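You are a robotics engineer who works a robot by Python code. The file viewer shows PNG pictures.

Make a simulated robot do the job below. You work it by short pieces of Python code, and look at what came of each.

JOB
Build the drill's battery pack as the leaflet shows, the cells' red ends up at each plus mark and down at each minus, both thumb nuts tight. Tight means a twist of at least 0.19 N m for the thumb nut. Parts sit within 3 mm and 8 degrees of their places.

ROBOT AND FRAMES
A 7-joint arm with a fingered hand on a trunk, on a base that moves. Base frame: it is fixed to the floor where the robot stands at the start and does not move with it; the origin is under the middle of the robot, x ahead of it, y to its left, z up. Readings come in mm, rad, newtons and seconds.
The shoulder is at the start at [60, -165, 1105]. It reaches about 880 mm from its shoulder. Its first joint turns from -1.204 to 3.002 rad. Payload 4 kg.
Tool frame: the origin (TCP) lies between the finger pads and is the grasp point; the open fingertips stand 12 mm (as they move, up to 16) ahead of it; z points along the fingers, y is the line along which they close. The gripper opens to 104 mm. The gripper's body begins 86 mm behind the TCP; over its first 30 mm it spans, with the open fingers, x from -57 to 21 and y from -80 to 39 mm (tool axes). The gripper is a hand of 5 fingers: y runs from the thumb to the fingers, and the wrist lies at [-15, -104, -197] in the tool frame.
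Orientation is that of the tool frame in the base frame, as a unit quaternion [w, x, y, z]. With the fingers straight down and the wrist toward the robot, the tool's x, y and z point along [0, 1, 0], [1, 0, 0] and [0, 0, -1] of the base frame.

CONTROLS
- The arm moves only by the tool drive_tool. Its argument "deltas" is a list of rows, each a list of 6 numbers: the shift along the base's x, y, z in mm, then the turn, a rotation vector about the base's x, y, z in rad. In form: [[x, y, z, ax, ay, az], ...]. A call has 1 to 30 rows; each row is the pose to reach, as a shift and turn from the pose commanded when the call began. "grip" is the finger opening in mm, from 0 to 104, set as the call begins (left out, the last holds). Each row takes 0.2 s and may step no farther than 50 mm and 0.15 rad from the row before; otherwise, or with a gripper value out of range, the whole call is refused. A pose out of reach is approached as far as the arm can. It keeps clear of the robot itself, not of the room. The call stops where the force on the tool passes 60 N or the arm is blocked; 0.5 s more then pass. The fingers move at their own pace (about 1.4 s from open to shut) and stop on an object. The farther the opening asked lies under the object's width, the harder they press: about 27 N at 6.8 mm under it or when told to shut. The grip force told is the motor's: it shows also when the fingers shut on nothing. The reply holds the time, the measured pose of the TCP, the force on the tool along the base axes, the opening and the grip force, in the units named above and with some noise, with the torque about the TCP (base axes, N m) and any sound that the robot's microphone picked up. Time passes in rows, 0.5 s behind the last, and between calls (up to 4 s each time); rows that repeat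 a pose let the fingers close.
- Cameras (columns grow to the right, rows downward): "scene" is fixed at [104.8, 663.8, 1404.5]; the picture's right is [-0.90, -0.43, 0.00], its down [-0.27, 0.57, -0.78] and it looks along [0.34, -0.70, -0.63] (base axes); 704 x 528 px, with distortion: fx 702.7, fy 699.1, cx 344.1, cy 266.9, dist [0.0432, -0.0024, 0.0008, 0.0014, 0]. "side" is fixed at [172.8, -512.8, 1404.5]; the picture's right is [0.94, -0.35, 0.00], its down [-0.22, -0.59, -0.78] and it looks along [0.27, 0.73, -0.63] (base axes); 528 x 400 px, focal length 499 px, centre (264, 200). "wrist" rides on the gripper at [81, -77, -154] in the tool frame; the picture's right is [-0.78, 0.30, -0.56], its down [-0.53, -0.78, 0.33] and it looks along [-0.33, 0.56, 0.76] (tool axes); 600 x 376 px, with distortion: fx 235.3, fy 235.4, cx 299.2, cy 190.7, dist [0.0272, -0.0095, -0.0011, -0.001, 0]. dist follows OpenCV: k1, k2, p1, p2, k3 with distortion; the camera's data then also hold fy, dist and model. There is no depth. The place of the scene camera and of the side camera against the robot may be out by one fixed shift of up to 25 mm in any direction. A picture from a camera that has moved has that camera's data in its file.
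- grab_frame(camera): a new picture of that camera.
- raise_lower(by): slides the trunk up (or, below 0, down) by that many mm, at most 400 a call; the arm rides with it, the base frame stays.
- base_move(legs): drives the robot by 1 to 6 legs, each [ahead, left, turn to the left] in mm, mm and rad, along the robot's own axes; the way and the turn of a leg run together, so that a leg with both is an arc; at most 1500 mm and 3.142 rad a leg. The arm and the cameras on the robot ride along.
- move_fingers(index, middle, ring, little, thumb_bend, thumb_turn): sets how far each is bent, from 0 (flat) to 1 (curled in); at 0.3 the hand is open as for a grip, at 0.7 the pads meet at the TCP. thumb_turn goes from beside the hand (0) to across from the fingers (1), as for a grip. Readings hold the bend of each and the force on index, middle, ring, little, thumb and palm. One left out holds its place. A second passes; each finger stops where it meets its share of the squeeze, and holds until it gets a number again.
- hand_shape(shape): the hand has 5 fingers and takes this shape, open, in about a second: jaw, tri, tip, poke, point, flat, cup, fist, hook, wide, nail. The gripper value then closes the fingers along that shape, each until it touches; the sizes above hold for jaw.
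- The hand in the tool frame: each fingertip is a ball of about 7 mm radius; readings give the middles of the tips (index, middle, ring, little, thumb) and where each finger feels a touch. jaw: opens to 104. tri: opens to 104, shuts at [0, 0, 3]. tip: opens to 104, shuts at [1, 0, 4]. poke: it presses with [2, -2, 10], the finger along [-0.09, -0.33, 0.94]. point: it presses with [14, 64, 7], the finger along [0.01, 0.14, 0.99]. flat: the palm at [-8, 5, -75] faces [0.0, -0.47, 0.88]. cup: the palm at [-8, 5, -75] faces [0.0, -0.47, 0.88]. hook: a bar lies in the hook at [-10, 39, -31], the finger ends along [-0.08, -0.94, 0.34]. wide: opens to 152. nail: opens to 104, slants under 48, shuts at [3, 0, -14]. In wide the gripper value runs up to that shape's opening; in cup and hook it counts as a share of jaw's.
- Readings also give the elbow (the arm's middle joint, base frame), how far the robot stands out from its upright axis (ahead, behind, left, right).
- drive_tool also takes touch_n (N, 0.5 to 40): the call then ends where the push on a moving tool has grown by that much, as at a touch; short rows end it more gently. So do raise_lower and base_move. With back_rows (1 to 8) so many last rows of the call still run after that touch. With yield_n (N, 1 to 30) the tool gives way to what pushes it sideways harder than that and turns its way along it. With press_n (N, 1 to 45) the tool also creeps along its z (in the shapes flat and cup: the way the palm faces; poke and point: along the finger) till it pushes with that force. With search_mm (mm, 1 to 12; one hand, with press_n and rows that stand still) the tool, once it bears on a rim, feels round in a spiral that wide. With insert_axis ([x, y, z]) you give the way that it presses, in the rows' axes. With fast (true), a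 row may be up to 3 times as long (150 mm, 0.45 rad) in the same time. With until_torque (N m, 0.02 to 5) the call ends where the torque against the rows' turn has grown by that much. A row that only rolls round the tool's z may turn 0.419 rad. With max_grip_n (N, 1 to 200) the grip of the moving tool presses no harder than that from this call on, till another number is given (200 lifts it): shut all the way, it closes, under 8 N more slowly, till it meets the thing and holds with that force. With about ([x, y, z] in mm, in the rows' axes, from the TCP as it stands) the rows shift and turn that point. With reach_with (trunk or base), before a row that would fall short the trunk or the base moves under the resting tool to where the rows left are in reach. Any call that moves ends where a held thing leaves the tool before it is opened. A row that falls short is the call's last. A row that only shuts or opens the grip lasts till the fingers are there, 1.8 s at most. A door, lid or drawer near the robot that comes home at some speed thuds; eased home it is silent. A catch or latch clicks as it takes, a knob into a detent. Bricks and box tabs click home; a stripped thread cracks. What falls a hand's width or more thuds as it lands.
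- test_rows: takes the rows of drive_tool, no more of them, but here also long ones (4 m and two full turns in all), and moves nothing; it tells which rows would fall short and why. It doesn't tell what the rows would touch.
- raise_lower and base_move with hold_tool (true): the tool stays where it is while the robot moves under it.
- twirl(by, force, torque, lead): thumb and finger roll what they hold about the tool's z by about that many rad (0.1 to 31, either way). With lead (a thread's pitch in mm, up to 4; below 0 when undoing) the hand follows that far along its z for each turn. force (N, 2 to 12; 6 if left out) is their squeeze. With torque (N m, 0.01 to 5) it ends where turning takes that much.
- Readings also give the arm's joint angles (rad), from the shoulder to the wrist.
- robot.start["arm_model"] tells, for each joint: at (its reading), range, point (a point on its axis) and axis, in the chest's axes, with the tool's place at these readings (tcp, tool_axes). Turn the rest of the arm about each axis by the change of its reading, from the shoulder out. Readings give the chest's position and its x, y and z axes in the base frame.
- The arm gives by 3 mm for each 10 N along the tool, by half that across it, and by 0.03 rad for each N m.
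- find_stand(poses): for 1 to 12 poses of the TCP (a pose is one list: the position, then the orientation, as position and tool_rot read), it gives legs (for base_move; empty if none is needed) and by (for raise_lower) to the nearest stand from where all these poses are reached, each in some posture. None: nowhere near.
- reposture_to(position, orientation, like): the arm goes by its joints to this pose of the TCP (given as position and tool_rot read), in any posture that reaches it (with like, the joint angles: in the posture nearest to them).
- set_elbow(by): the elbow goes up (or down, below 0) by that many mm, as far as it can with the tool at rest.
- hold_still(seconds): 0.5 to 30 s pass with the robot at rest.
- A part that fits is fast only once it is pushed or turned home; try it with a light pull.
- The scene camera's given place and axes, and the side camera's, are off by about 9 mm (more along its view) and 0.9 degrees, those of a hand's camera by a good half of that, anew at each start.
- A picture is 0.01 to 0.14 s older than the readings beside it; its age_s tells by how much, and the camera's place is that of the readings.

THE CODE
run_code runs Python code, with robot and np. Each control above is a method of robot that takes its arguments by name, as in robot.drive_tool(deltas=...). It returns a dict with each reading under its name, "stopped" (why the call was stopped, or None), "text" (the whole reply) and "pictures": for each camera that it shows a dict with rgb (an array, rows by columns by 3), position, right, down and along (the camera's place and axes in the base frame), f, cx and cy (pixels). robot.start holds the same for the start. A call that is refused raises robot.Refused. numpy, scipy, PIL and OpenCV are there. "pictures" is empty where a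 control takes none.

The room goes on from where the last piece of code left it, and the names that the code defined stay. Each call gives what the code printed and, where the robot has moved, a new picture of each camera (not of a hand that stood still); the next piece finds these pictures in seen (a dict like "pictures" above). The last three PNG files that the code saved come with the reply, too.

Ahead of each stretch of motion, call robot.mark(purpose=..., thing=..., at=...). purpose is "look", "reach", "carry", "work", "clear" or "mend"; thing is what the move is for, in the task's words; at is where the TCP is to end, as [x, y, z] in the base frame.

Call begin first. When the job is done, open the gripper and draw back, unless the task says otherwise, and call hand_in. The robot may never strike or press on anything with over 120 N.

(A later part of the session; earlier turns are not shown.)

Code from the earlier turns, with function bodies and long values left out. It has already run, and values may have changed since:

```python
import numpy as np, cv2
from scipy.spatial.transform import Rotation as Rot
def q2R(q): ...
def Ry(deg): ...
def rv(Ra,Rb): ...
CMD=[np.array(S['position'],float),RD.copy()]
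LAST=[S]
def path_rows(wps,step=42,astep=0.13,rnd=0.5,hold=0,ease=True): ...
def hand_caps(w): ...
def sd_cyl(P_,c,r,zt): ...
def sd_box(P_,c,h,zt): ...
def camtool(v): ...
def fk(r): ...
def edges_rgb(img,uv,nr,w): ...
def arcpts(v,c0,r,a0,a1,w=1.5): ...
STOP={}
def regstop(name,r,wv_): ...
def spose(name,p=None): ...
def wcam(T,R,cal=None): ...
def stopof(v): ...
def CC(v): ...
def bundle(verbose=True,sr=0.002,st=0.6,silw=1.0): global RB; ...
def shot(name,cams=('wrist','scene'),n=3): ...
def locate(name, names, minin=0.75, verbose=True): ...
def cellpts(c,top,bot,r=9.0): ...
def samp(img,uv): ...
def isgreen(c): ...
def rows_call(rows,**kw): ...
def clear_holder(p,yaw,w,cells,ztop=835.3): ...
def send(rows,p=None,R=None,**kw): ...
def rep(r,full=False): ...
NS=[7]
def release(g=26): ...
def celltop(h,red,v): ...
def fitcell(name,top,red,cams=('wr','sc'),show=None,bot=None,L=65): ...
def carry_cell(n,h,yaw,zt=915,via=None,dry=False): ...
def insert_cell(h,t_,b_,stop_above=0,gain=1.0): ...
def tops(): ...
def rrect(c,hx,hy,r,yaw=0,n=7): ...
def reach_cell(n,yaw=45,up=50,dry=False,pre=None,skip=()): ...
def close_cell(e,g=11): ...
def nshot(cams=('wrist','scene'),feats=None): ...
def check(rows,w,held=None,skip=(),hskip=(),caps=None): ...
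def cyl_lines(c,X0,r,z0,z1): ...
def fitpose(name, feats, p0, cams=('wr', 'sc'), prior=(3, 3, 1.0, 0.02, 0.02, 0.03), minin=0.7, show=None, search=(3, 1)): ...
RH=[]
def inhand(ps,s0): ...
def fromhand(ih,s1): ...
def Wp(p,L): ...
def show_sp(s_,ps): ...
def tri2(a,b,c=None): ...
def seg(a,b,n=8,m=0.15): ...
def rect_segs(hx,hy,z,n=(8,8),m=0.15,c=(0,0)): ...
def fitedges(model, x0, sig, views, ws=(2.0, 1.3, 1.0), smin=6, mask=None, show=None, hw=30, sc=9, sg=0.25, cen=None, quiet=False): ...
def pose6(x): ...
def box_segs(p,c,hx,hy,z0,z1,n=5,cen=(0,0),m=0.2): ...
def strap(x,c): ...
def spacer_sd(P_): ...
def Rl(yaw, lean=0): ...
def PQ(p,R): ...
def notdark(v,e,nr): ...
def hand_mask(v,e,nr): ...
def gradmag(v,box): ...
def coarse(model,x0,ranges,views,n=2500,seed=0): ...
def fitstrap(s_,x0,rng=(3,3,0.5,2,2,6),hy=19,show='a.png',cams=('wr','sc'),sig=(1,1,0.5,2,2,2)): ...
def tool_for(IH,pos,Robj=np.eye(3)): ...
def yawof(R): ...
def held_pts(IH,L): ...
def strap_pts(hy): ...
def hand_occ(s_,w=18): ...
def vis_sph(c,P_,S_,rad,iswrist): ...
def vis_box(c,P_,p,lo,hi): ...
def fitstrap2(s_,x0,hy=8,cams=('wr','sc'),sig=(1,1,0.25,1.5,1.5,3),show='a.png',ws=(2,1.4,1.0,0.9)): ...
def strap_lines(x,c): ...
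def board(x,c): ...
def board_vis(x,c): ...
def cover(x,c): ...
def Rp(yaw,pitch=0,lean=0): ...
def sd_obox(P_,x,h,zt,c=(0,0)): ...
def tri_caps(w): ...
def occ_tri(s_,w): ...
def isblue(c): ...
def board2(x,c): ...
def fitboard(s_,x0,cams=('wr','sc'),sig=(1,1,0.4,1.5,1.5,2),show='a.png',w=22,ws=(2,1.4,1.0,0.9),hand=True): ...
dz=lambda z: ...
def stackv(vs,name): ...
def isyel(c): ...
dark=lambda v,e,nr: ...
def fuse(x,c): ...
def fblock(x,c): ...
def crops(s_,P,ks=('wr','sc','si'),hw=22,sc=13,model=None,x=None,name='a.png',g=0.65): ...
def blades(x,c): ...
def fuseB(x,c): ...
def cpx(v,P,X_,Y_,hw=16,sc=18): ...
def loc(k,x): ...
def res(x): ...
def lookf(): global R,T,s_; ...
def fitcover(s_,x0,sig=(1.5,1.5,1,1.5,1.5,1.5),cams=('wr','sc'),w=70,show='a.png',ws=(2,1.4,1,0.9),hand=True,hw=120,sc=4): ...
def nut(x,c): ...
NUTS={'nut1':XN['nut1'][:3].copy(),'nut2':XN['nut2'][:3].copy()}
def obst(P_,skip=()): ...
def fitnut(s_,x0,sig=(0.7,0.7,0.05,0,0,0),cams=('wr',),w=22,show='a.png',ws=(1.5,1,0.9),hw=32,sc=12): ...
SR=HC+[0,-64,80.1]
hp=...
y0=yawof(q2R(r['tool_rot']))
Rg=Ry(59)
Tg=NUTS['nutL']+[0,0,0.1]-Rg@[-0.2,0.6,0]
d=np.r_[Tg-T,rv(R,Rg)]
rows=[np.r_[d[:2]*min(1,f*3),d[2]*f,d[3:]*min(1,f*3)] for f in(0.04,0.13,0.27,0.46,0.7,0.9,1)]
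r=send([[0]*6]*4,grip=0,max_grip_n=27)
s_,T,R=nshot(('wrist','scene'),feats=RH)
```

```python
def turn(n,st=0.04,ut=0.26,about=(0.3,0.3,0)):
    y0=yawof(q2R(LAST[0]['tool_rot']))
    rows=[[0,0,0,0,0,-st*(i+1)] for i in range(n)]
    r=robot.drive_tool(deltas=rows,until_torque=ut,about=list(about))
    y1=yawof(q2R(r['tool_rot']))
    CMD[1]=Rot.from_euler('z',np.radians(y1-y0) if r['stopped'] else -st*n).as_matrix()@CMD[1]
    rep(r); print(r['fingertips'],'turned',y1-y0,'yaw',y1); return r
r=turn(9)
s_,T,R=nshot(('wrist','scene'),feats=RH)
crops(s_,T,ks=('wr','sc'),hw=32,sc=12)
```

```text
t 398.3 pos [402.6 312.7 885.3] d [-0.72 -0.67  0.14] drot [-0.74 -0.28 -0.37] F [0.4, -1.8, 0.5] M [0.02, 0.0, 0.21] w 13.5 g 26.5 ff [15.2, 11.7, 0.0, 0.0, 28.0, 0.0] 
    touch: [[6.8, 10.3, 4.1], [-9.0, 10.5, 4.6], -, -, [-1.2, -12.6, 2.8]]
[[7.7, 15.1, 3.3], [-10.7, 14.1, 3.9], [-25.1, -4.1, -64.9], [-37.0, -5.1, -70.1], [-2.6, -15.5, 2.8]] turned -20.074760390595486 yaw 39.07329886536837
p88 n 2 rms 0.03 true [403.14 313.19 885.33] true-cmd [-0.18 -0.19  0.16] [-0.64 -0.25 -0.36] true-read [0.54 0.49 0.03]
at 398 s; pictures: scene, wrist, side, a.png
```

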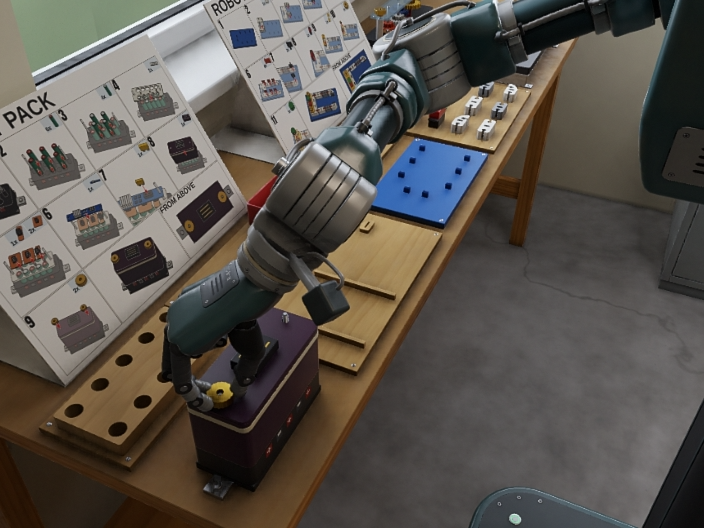

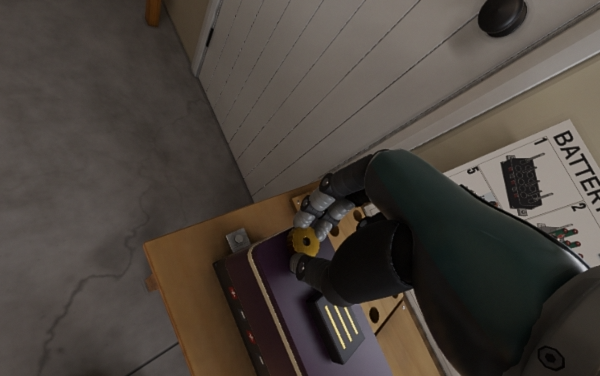

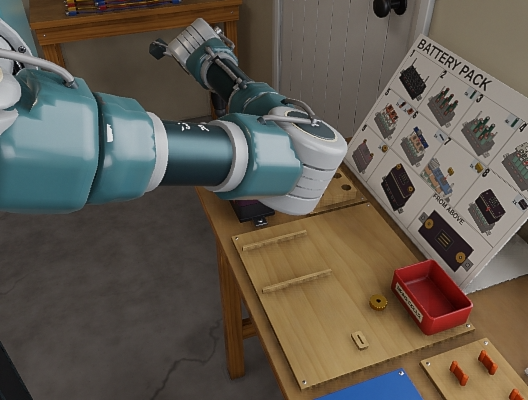

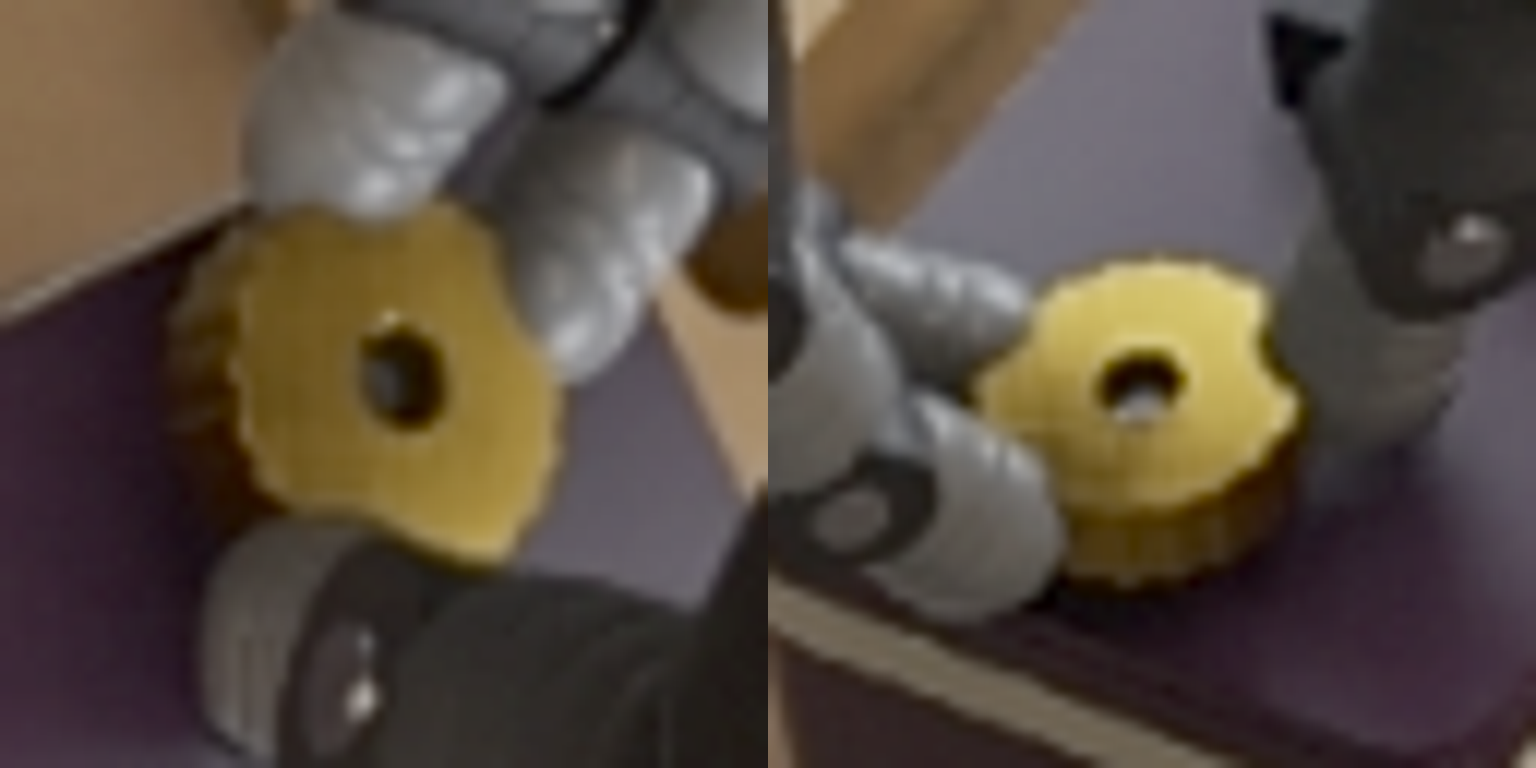

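```python
r=turn(7,ut=0.09)
s_,T,R=nshot(('wrist','scene'),feats=RH)
crops(s_,T,ks=('wr','sc'),hw=32,sc=12)
```

```text
t 399.9 pos [402.8 312.7 885.5] d [-0.52 -0.67  0.34] drot [-0.48  0.13 -0.15] F [0.8, -3.3, -0.1] M [0.02, -0.03, 0.27] w 13.5 g 26.7 ff [15.5, 11.5, 0.0, 0.0, 28.5, 0.0] 
    touch: [[7.1, 11.1, 3.3], [-8.3, 9.8, 4.6], -, -, [-0.5, -12.6, 2.5]]
[[7.7, 15.1, 3.3], [-10.7, 14.1, 3.9], [-25.1, -4.1, -64.9], [-37.0, -5.1, -70.1], [-2.6, -15.5, 2.8]] turned -15.81765097988687 yaw 23.2556478854815
p89 n 3 rms 0.08 true [403.84 314.02 885.41] true-cmd [0.51 0.64 0.24] [-0.45  0.06 -0.21] true-read [ 1.04  1.32 -0.09]
at 400 s; pictures: scene, wrist, side, a.png
```

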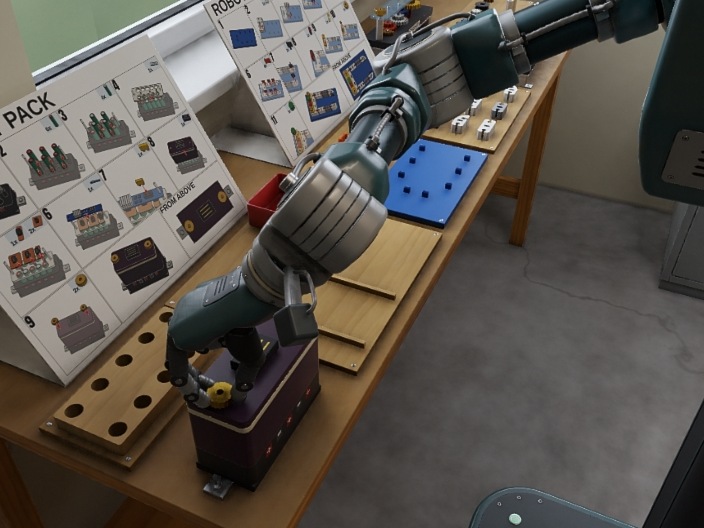

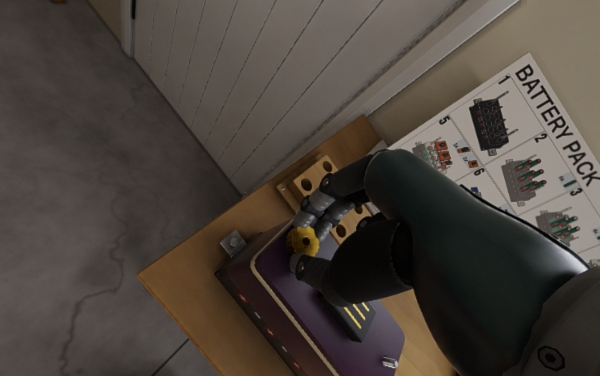

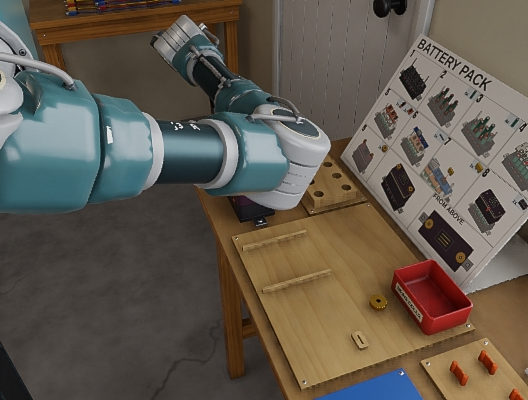

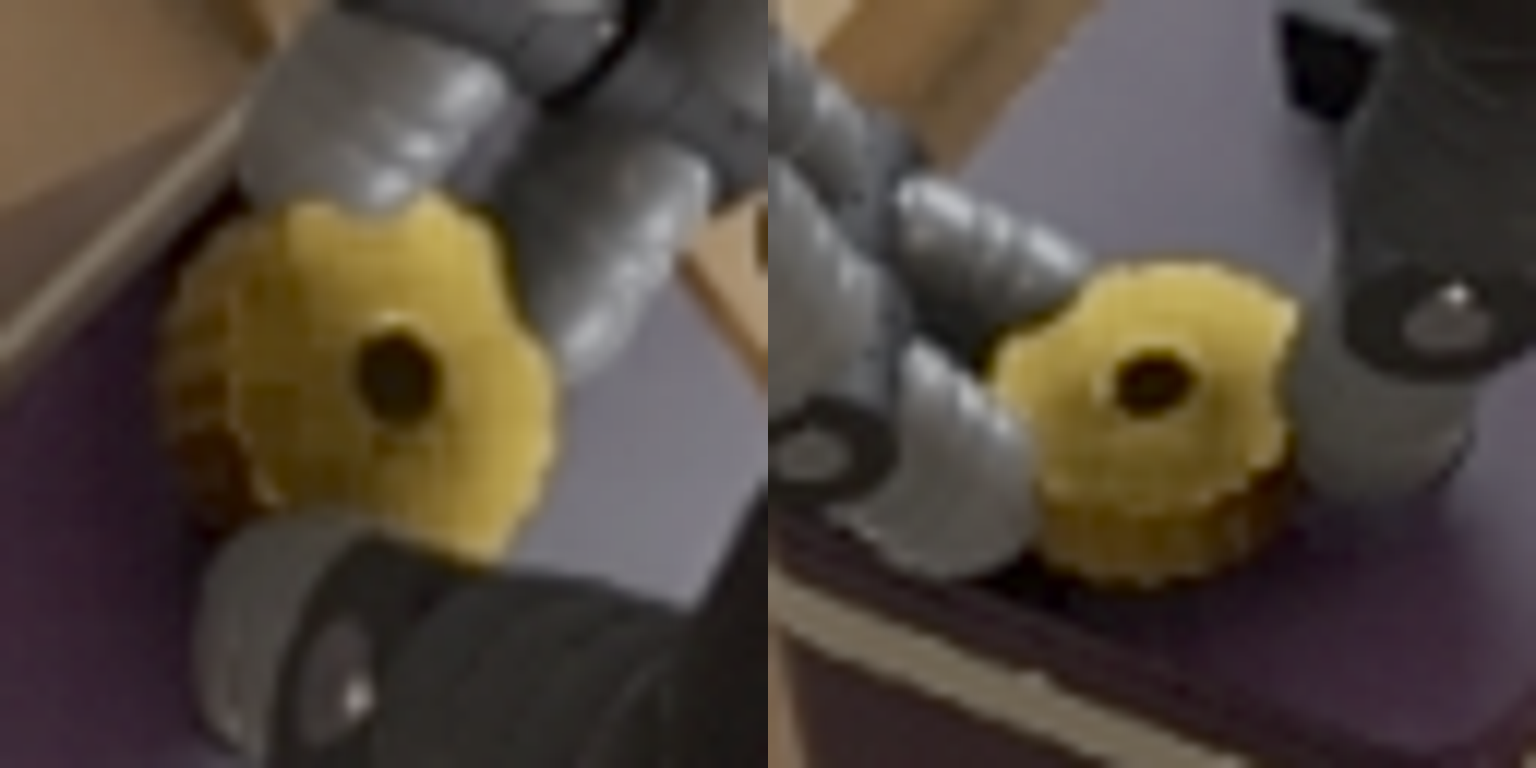

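```python
robot.mark(purpose='clear',thing='thumb nut',at=[404,313.5,915])
r=send([dz(0),dz(1),dz(8),dz(20),dz(30)],grip=36)
r=robot.hand_shape(shape='tip'); rep(r)
Rg=Ry(-76); Tg=NUTS['nut1']+[0,0,0.4]-Rg@[0.2,0,0]
CB=np.array([-1.2,-1.9,0.0])
robot.mark(purpose='reach',thing='thumb nut',at=Tg.round(1).tolist())
rows,p_,R_=path_rows([(np.array([425,170,922.]),Ry(-12)),(np.array([490,-55,868.]),Ry(-70)),(Tg+CB+[0,0,45],Rg,32),(Tg+CB+[0,0,17],Rg,16)])
m=check(rows,35); m2=check(rows[:7],104); tr=robot.test_rows(deltas=rows.round(4).tolist())['text']; print(tr)
if min(m,m2)>3 and tr.startswith('every row'):
    r=send(rows,grip=35); print(r['fingertips'],r['joint angles'])
    s_='p%d'%NS[0]; NS[0]+=1; shot(s_,('wrist','scene','side')); STOP[s_]['p']=STOP['p76']['p'].copy(); T,R=spose(s_); print(T-Tg)
    xn=fitnut(s_,np.r_[NUTS['nut1'],0,0,0],sig=(1.5,1.5,0.05,0,0,0),w=35,ws=(3,2,1,0.9))
```

```text
t 402.1 pos [403.4 315.2 915.6] d [0.08 1.83 0.44] drot [-0.55  0.03 -0.56] F [0.4, -0.4, 0.2] M [-0.04, 0.03, 0.01] w 35.2 g 0.0 ff [0.1, 0.0, 0.0, 0.1, 0.0, 0.0] 
t 403.0 pos [403.5 315.3 915.1] d [ 0.18  1.93 -0.06] drot [-0.55  0.03 -0.56] F [0.6, 0.1, -0.7] M [-0.02, 0.0, 0.01] w 92.1 g 0.2 ff [0.0, 0.0, 0.0, 0.1, 0.0, 0.1] 
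rows 18 clear [('nut1', 9.6, 18.0), ('bin', 16.5, 18.0), ('table', 20.0, 18.0), ('nutL', 20.1, 0.0), ('block', 20.8, 1.6)]
rows 7 clear [('cover', 32.3, 6.6), ('block', 35.7, 3.6), ('sR', 36.0, 6.4), ('nutL', 43.4, 0.0), ('sL', 54.6, 0.0)]
every row is in reach
fingertips at the last pose, as now bent (base frame): [[520.0, -157.0, 798.0], [498.0, -98.0, 846.0], [481.0, -99.0, 857.0], [470.0, -99.0, 863.0], [493.0, -42.0, 799.0]]
t 407.2 pos [507.2 -99.2 799.7] d [ 1.4   0.68 -0.62] drot [-0.08  0.68 -0.67] F [0.3, 0.7, 0.0] M [0.01, 0.0, 0.01] w 34.4 g 0.1 ff [0.1, 0.0, 0.1, 0.0, 0.1, 0.0] 
[[-0.4, 24.4, 3.7], [-9.2, -3.4, -46.4], [-24.9, -7.0, -55.3], [-35.7, -8.2, -61.9], [0.2, -25.2, 3.0]] [1.312, 0.387, -1.89, 1.59, 1.005, -1.747, 2.665]
[-0.65 -1.96 16.47]
fit [507.   -98.31 782.92   0.     0.     0.    12.69   8.55   3.31] n {'p90wr': 54} med 0.8
in hand [ 1.21 -1.41 16.85] axis [-0.01 -0.   -1.  ]
at 407 s; pictures: scene, wrist, side, a.png
```

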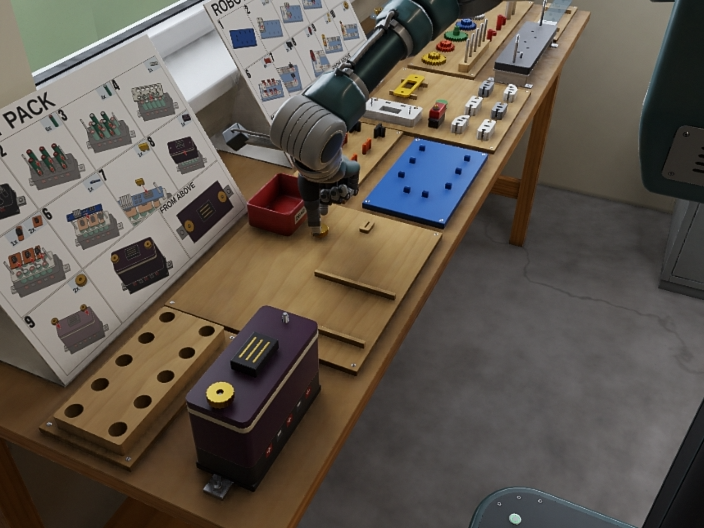

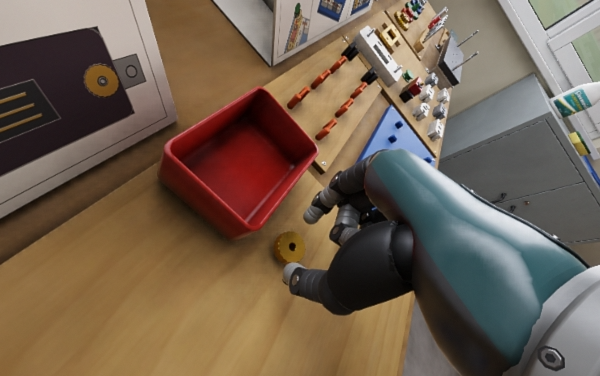

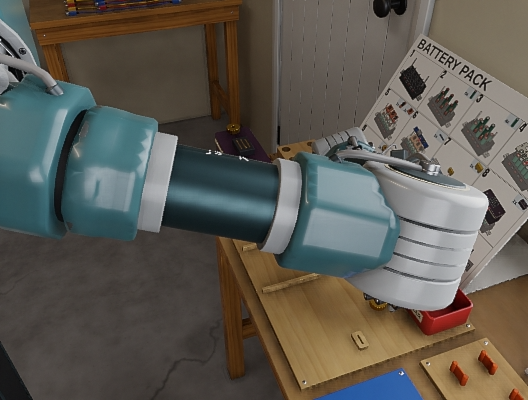

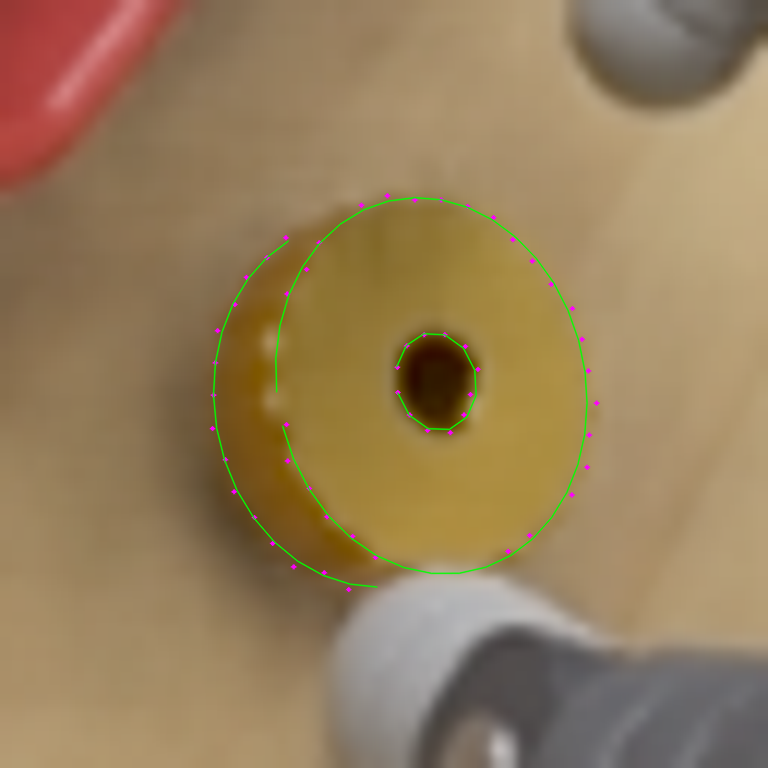

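```python
Tg=xn[:3]+[0,0,0.4]-Rg@[0.1,-0.2,0]
d=np.r_[Tg-T,rv(R,Rg)]; print(d[:3],np.degrees(d[3:]))
rows=[np.r_[d[:2]*min(1,f*3),d[2]*f,d[3:]*min(1,f*3)] for f in(0.25,0.55,0.82,1)]
r=send(rows,touch_n=4); print(r['fingertips'])
def rshot(ref):
    s='p%d'%NS[0]; NS[0]+=1; shot(s,('wrist','scene')); STOP[s]['p']=STOP[ref]['p'].copy(); return (s,)+spose(s)
s_,T,R=rshot('p76'); print(T-Tg)
xn=fitnut(s_,xn,sig=(1.5,1.5,0.05,0,0,0),w=35,ws=(3,2,1,0.9))
```

```text
[  0.6    1.41 -16.46] [ 0.09 -0.68  0.62]
t 408.4 pos [508.2 -99.  784.5] d [ 1.8  -0.53  0.64] drot [ 0.25  0.73 -0.72] F [0.0, 0.0, -0.6] M [-0.02, -0.01, -0.06] w 34.4 g 0.0 ff [0.0, 0.0, 0.0, 0.0, 0.0, 0.1] 
[[-0.4, 24.4, 3.7], [-9.2, -3.4, -46.4], [-24.9, -7.0, -55.3], [-35.7, -8.2, -61.9], [0.2, -25.2, 3.0]]
[ 0.11 -0.17  0.43]
fit [506.9  -98.62 782.93   0.     0.     0.    12.69   8.55   3.31] n {'p91wr': 63} med 0.72
in hand [-0.13 -0.11  0.83] axis [-0.   -0.01 -1.  ]
at 408 s; pictures: scene, wrist, side, a.png
```

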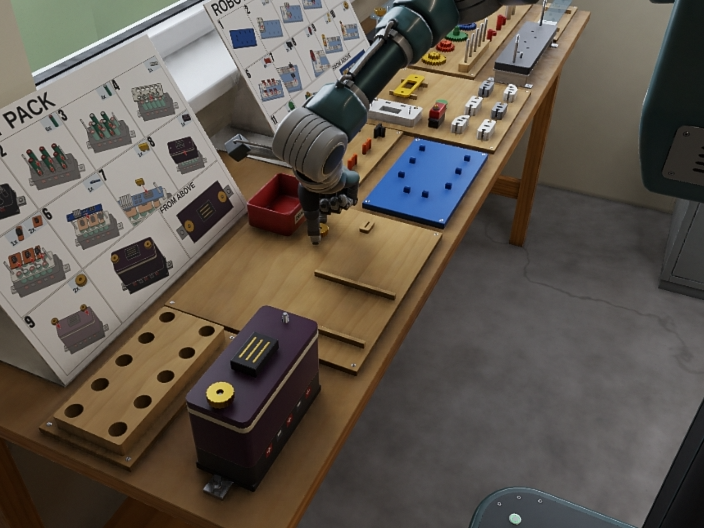

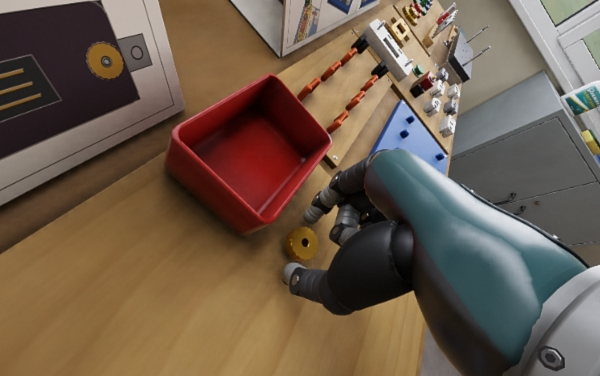

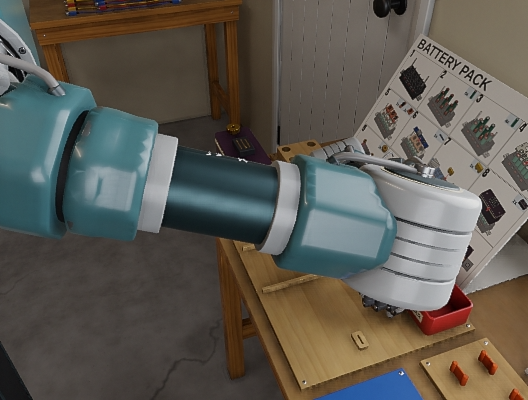

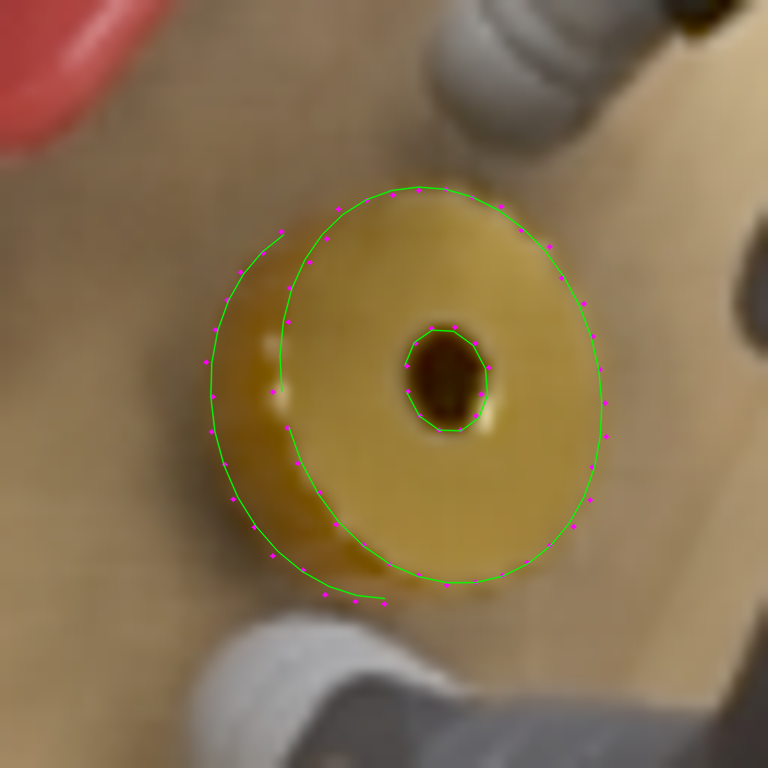

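```python
r=send([dz(-0.4)]*5,grip=0,max_grip_n=7.5); print(r['fingertips'])
s_,T,R=rshot('p76')
xn=fitnut(s_,xn,sig=(1,1,0.05,0,0,0),show=None)
ih=inhand(pose6(xn),s_)[0]; CMD[1]=q2R(r['tool_rot'])
ok=r['finger forces'][0]>4 and r['finger forces'][4]>4 and 19<r['width']<25 and np.linalg.norm(ih[:2])<2
NUT1=NUTS.pop('nut1')
Rn=Ry(0); Tn=SR+[0,0,14.2+4]-Rn@ih; CB=np.array([-1.0,-0.8,-0.4]); c0=CMD[0].copy()
rows,p_,R_=path_rows([(c0+[-2,0,34],None,12),(np.array([482,-45,862.]),Ry(-64),36),(np.array([415,140,918.]),Ry(-8)),(np.r_[Tn[:2]+CB[:2],916],Rn,30),(Tn+CB,Rn,12)])
m=check(rows,23,held=hp,skip=('table',),hskip=('table',)); tr=robot.test_rows(deltas=rows.round(4).tolist())['text']; print(tr,ok)
if ok and m>2 and tr.startswith('every row'):
    robot.mark(purpose='carry',thing='thumb nut',at=(Tn-[0,0,9]).round(1).tolist())
    r=send(rows); print(r['fingertips'],[l for l in r['text'].split('\n') if l.startswith('joints allow')])
    s_,T,R=nshot(('wrist','scene','side'),feats=RH)
    xn=fitnut(s_,np.r_[T+R@ih,0,0,0],sig=(1,1,0.5,3,3,0),cams=('wr','sc'),ws=(2.5,1.5,1,0.9)); print('need',SR-Wp(pose6(xn),[0,0,-14.2]))
```

```text
t 410.4 pos [507.7 -99.6 783.1] d [ 1.3  -1.13 -0.36] drot [ 0.25  0.73 -0.72] F [-1.0, 0.1, -0.2] M [0.01, 0.01, 0.0] w 21.7 g 7.8 ff [6.9, 0.0, 0.0, 0.0, 7.0, 0.1] 
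    mean force: [-0.03, -0.19, -0.21]
    touch: [[0.6, 13.1, 3.8], -, -, -, [0.6, -11.6, 3.2]]
[[1.3, 18.0, 4.7], [-8.7, -3.0, -58.0], [-25.1, -5.3, -64.1], [-36.7, -5.9, -69.4], [0.1, -15.5, 2.6]]
fit [ 507.38 -100.61  782.94    0.      0.      0.     12.69    8.55    3.31] n {'p92wr': 49} med 0.69
in hand [0.34 1.94 0.06] axis [ 0.   -0.01 -1.  ]
rows 17 clear [('held-sR', 3.7, 17.0), ('held-cover', 12.0, 17.0), ('sR', 12.4, 17.0), ('bin', 14.0, 0.0), ('cover', 15.0, 17.0)]
every row is in reach
fingertips at the last pose, as now bent (base frame): [[421.0, 186.0, 895.0], [399.0, 176.0, 956.0], [396.0, 160.0, 963.0], [396.0, 148.0, 967.0], [387.0, 185.0, 895.0]] True
t 414.3 pos [401.6 185.1 897.8] d [ 0.14  0.63 -0.55] drot [ 0.08 -0.24 -0.  ] F [0.3, -0.8, -0.3] M [-0.01, 0.02, 0.0] w 19.6 g 8.1 ff [6.9, 0.0, 0.0, 0.0, 6.8, 0.1] 
    touch: [[-0.2, 14.2, 4.1], -, -, -, [0.6, -9.7, 2.4]]
[[0.1, 18.1, 4.3], [-8.9, -2.7, -58.0], [-25.1, -4.7, -65.7], [-36.5, -5.9, -70.7], [1.1, -15.5, 3.3]] ["joints allow a turn about the tool's z of: [1.222, -1.396]"]
p93 n 10 rms 0.07 true [401.54 184.83 898.87] true-cmd [0.07 0.36 0.53] [-0.   -0.25 -0.19] true-read [-0.06 -0.27  1.07]
fit [403.69 185.7  899.3   -1.03   0.48   0.    12.69   8.55   3.31] n {'p93wr': 44, 'p93sc': 51} med 0.59
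in hand [ 0.88  2.15 -0.42] axis [ 0.02  0.01 -1.  ]
need [[ 0.83  0.17 -4.62]]
at 414 s; pictures: scene, wrist, side, a.png
```

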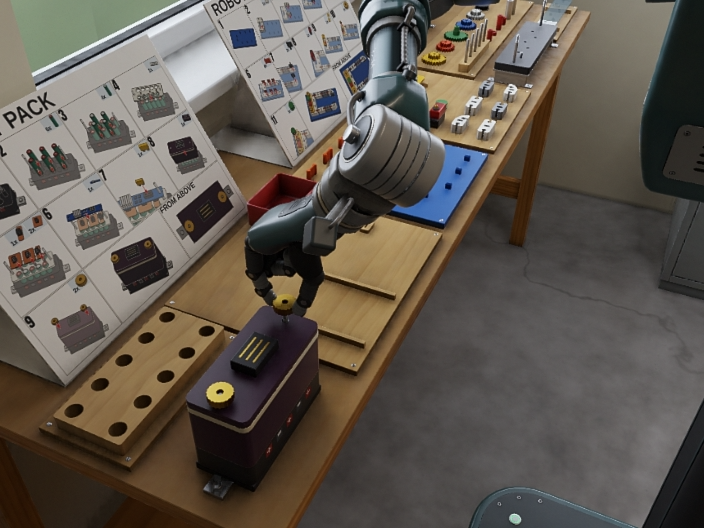

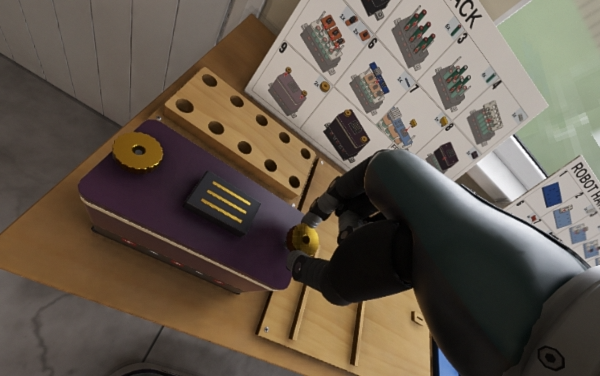

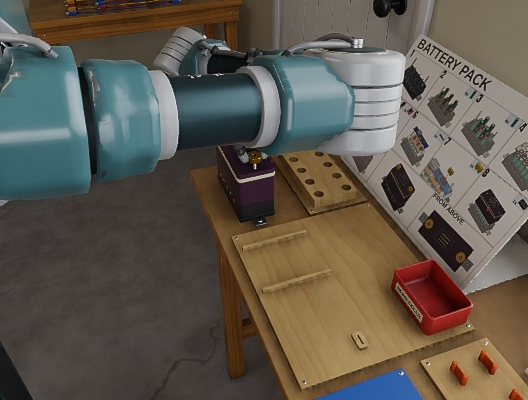

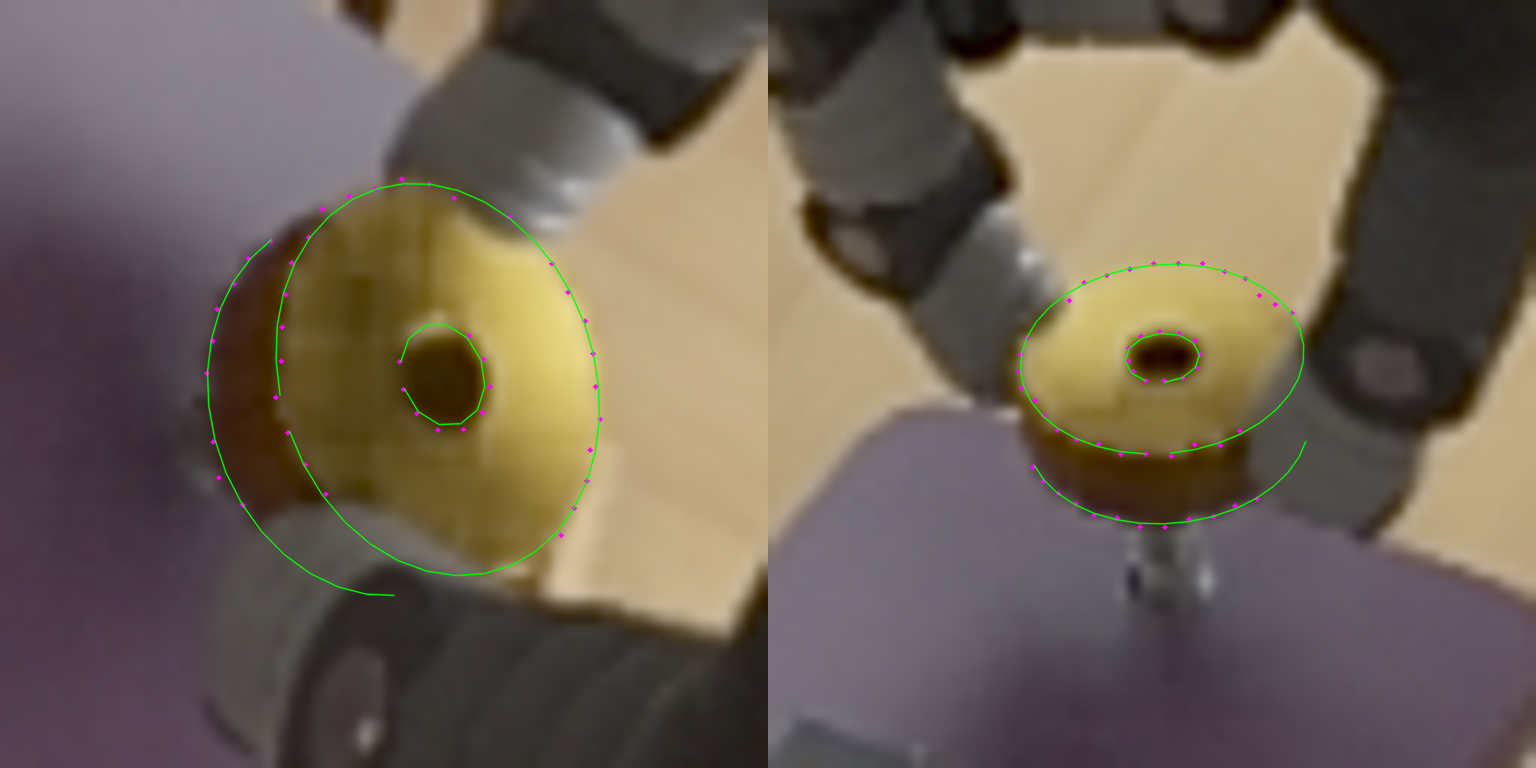

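```python
ih=inhand(pose6(xn),s_)[0]
r=send([[0.8,0.05,-z] for z in(1.5,3,4.3,5.7,7.2,8.7,9.7,10.7,11.7,12.7)],touch_n=2.5); print(r['fingertips'])
s_,T,R=nshot(('wrist','scene'),feats=RH)
xn=fitnut(s_,np.r_[T+R@ih,0,0,0],sig=(1,1,0.5,3,3,0),cams=('wr','sc'),ws=(2,1.5,1,0.9)); print('need',SR-Wp(pose6(xn),[0,0,-14.2]))
```

```text
t 416.7 pos [402.5 184.5 890.1] d [ 0.24 -0.02  0.59] drot [ 0.08 -0.24 -0.  ] F [0.3, 3.0, 1.6] M [0.0, -0.01, 0.01] w 20.0 g 7.8 ff [7.5, 0.0, 0.1, 0.1, 7.0, 0.0] STOP
    touch: [[-0.1, 14.1, 3.8], -, -, -, [-0.6, -10.1, 3.2]]
    stopped in row 10: the force on the tool changed by as much as was asked; the commanded pose now lies on the row's line, as far along as the tool got
[[0.1, 18.1, 4.3], [-8.9, -2.7, -58.0], [-25.1, -4.7, -65.7], [-36.5, -5.9, -70.7], [-0.7, -15.6, 2.8]]
p94 n 10 rms 0.07 true [402.07 185.28 889.39] true-cmd [-0.2   0.76 -0.12] [ 0.02 -0.15 -0.23] true-read [-0.43  0.78 -0.71]
fit [404.27 185.74 889.52  -2.4   -0.28   0.    12.69   8.55   3.31] n {'p94wr': 39, 'p94sc': 46} med 0.71
in hand [ 0.47  2.2  -0.13] axis [ 0.04 -0.   -1.  ]
need [[0.06 0.47 5.15]]
at 417 s; pictures: scene, wrist, side, a.png
```

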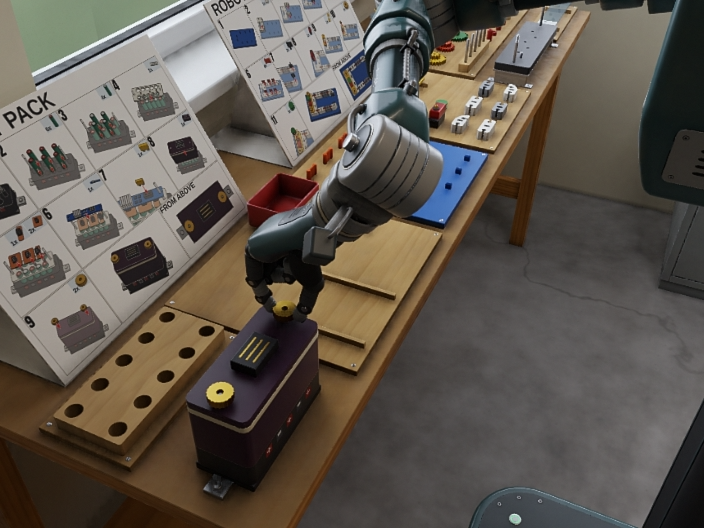

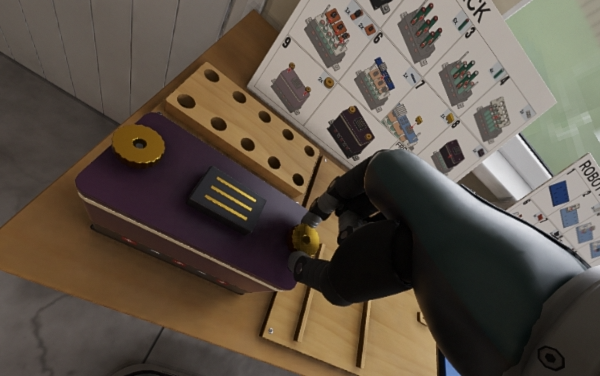

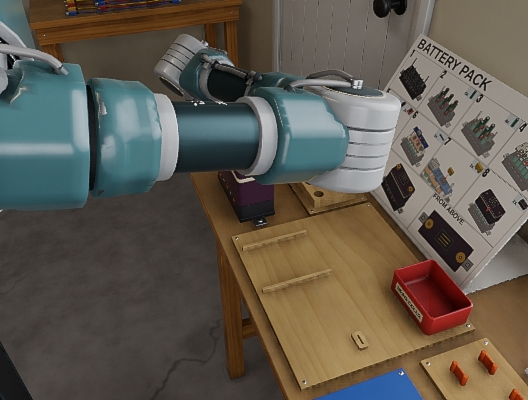

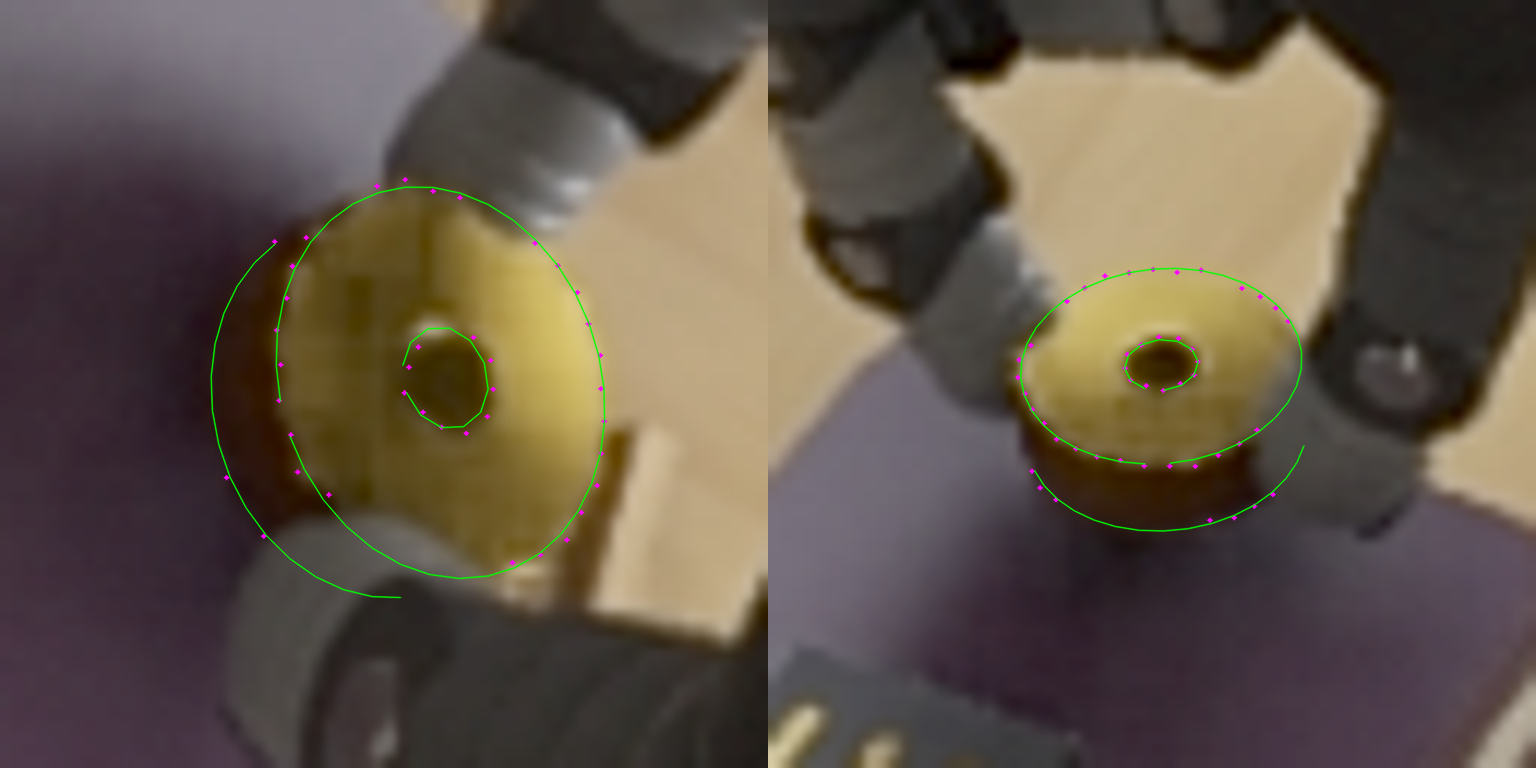

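```python
robot.mark(purpose='work',thing='thumb nut',at=[403.5,185.5,885.5])
r=robot.twirl(by=6.3,force=6,lead=1.0); rep(r); print(r['fingertips'],r['stopped'])
s_,T,R=nshot(('wrist','scene'),feats=RH)
xn=fitnut(s_,np.r_[SR[:2],888.5,0,0,0],sig=(0.7,0.7,1,3,3,0),cams=('wr','sc'),ws=(2,1.5,1,0.9),w=28)
```

```text
t 435.3 pos [403.2 184.3 887.7] d [ 0.94 -0.22 -1.81] drot [ 0.08 -0.24 -0.  ] F [-0.6, -0.3, 0.7] M [0.01, -0.02, 0.03] w 28.1 g 0.0 ff [0.0, 0.1, 0.0, 0.0, 0.0, 0.0] 
    fingers rolled: 6.336
    strokes: 9
[[3.8, 22.1, 4.0], [-8.6, -3.6, -50.9], [-25.5, -5.5, -59.1], [-37.3, -7.0, -65.4], [-4.9, -21.0, 2.7]] None
p95 n 10 rms 0.06 true [402.12 184.37 888.33] true-cmd [-0.14 -0.15 -1.17] [ 0.05 -0.19 -0.24] true-read [-1.08  0.07  0.63]
fit [404.06 185.75 888.18  -1.12  -0.47   0.    12.69   8.55   3.31] n {'p95wr': 50, 'p95sc': 56} med 0.69
in hand [1.39 1.93 0.16] axis [ 0.02 -0.01 -1.  ]
at 435 s; pictures: scene, wrist, side, a.png
```

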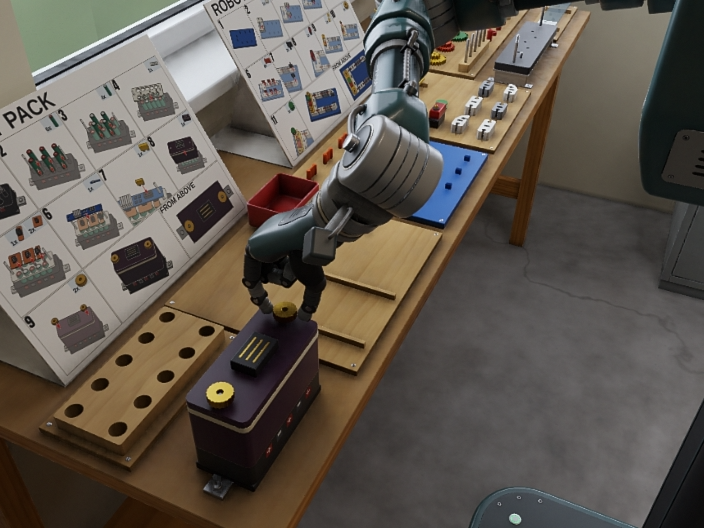

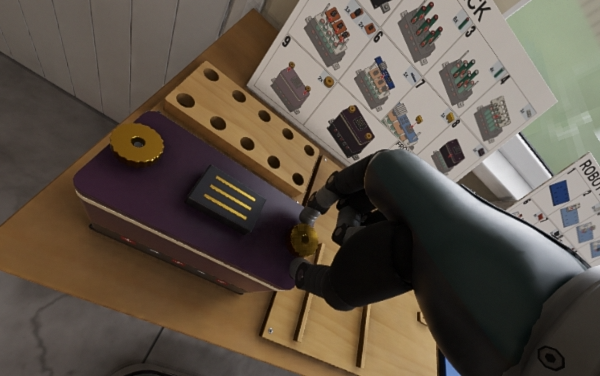

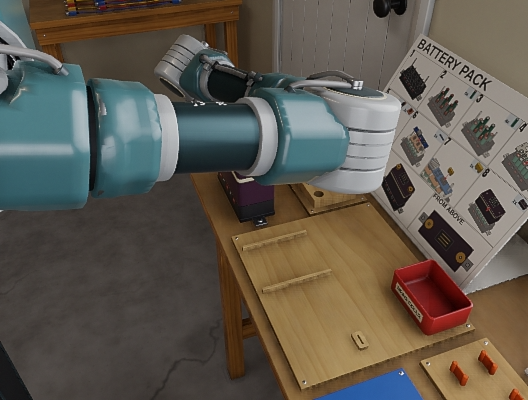

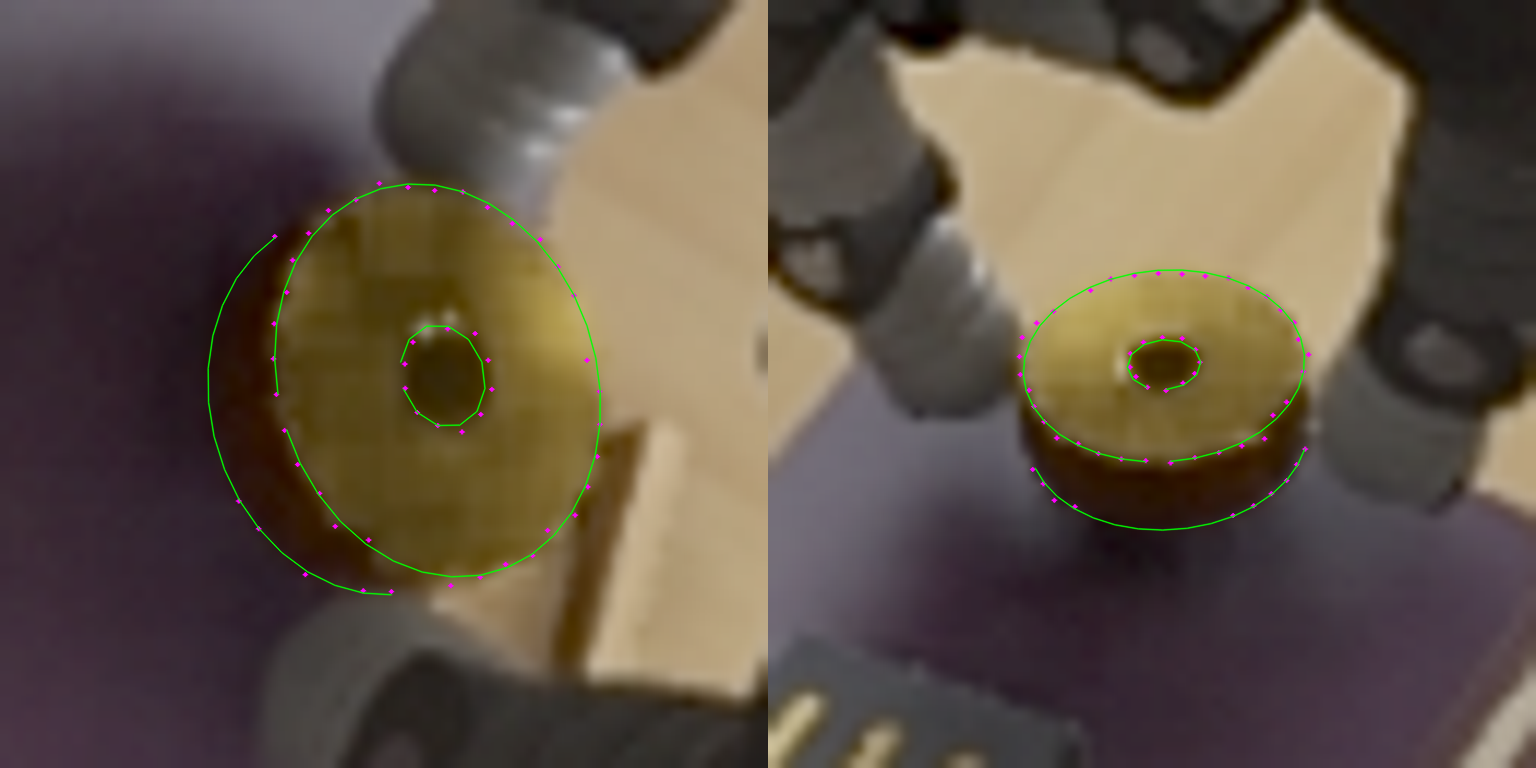

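```python
CMD[0]=CMD[0]+[0,0,-1.0]
r=send([[1.5,1.1,0]]*1)
r=robot.twirl(by=17.5,force=6,lead=1.0); rep(r); print(r['fingertips'],r['stopped'])
s_,T,R=nshot(('wrist','scene'),feats=RH)
xn=fitnut(s_,np.r_[404.2,185.7,885.6,0,0,0],sig=(0.7,0.7,1,3,3,0),cams=('wr','sc'),ws=(2,1.5,1,0.9),w=28)
```

```text
t 436.6 pos [404.7 185.9 887.8] d [ 0.94  0.28 -0.71] drot [ 0.08 -0.24 -0.  ] F [0.3, 0.5, -0.1] M [0.03, 0.0, 0.01] w 29.5 g 0.1 ff [0.1, 0.1, 0.0, 0.0, 0.0, 0.0] 
t 507.6 pos [420.  190.  883.1] d [16.24  4.38 -5.41] drot [  0.7   -0.52 -75.52] F [0.4, 0.2, 1.6] M [0.09, 0.02, 0.0] w 26.7 g 0.1 ff [0.0, 0.0, 0.1, 0.0, 1.7, 0.0] 
    mean force: [-0.94, 0.08, 2.27]
    touch: [-, -, -, -, [5.2, -24.1, 11.7]]
    fingers rolled: 17.488
    strokes: 23
[[0.3, 19.7, 4.0], [-8.2, -3.7, -47.9], [-25.0, -7.2, -56.7], [-36.5, -7.9, -62.3], [1.0, -21.3, 2.6]] None
p96 n 7 rms 0.05 true [419.82 190.86 882.87] true-cmd [16.06  5.24 -5.64] [  0.68  -0.49 -75.61] true-read [-0.18  0.86 -0.23]
fit [404.37 185.68 885.1   -1.3   -0.16   0.    12.69   8.55   3.31] n {'p96wr': 37, 'p96sc': 57} med 0.69
in hand [-16.23   1.18  -2.45] axis [ 0.02 -0.02 -1.  ]
at 508 s; pictures: scene, wrist, side, a.png
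```

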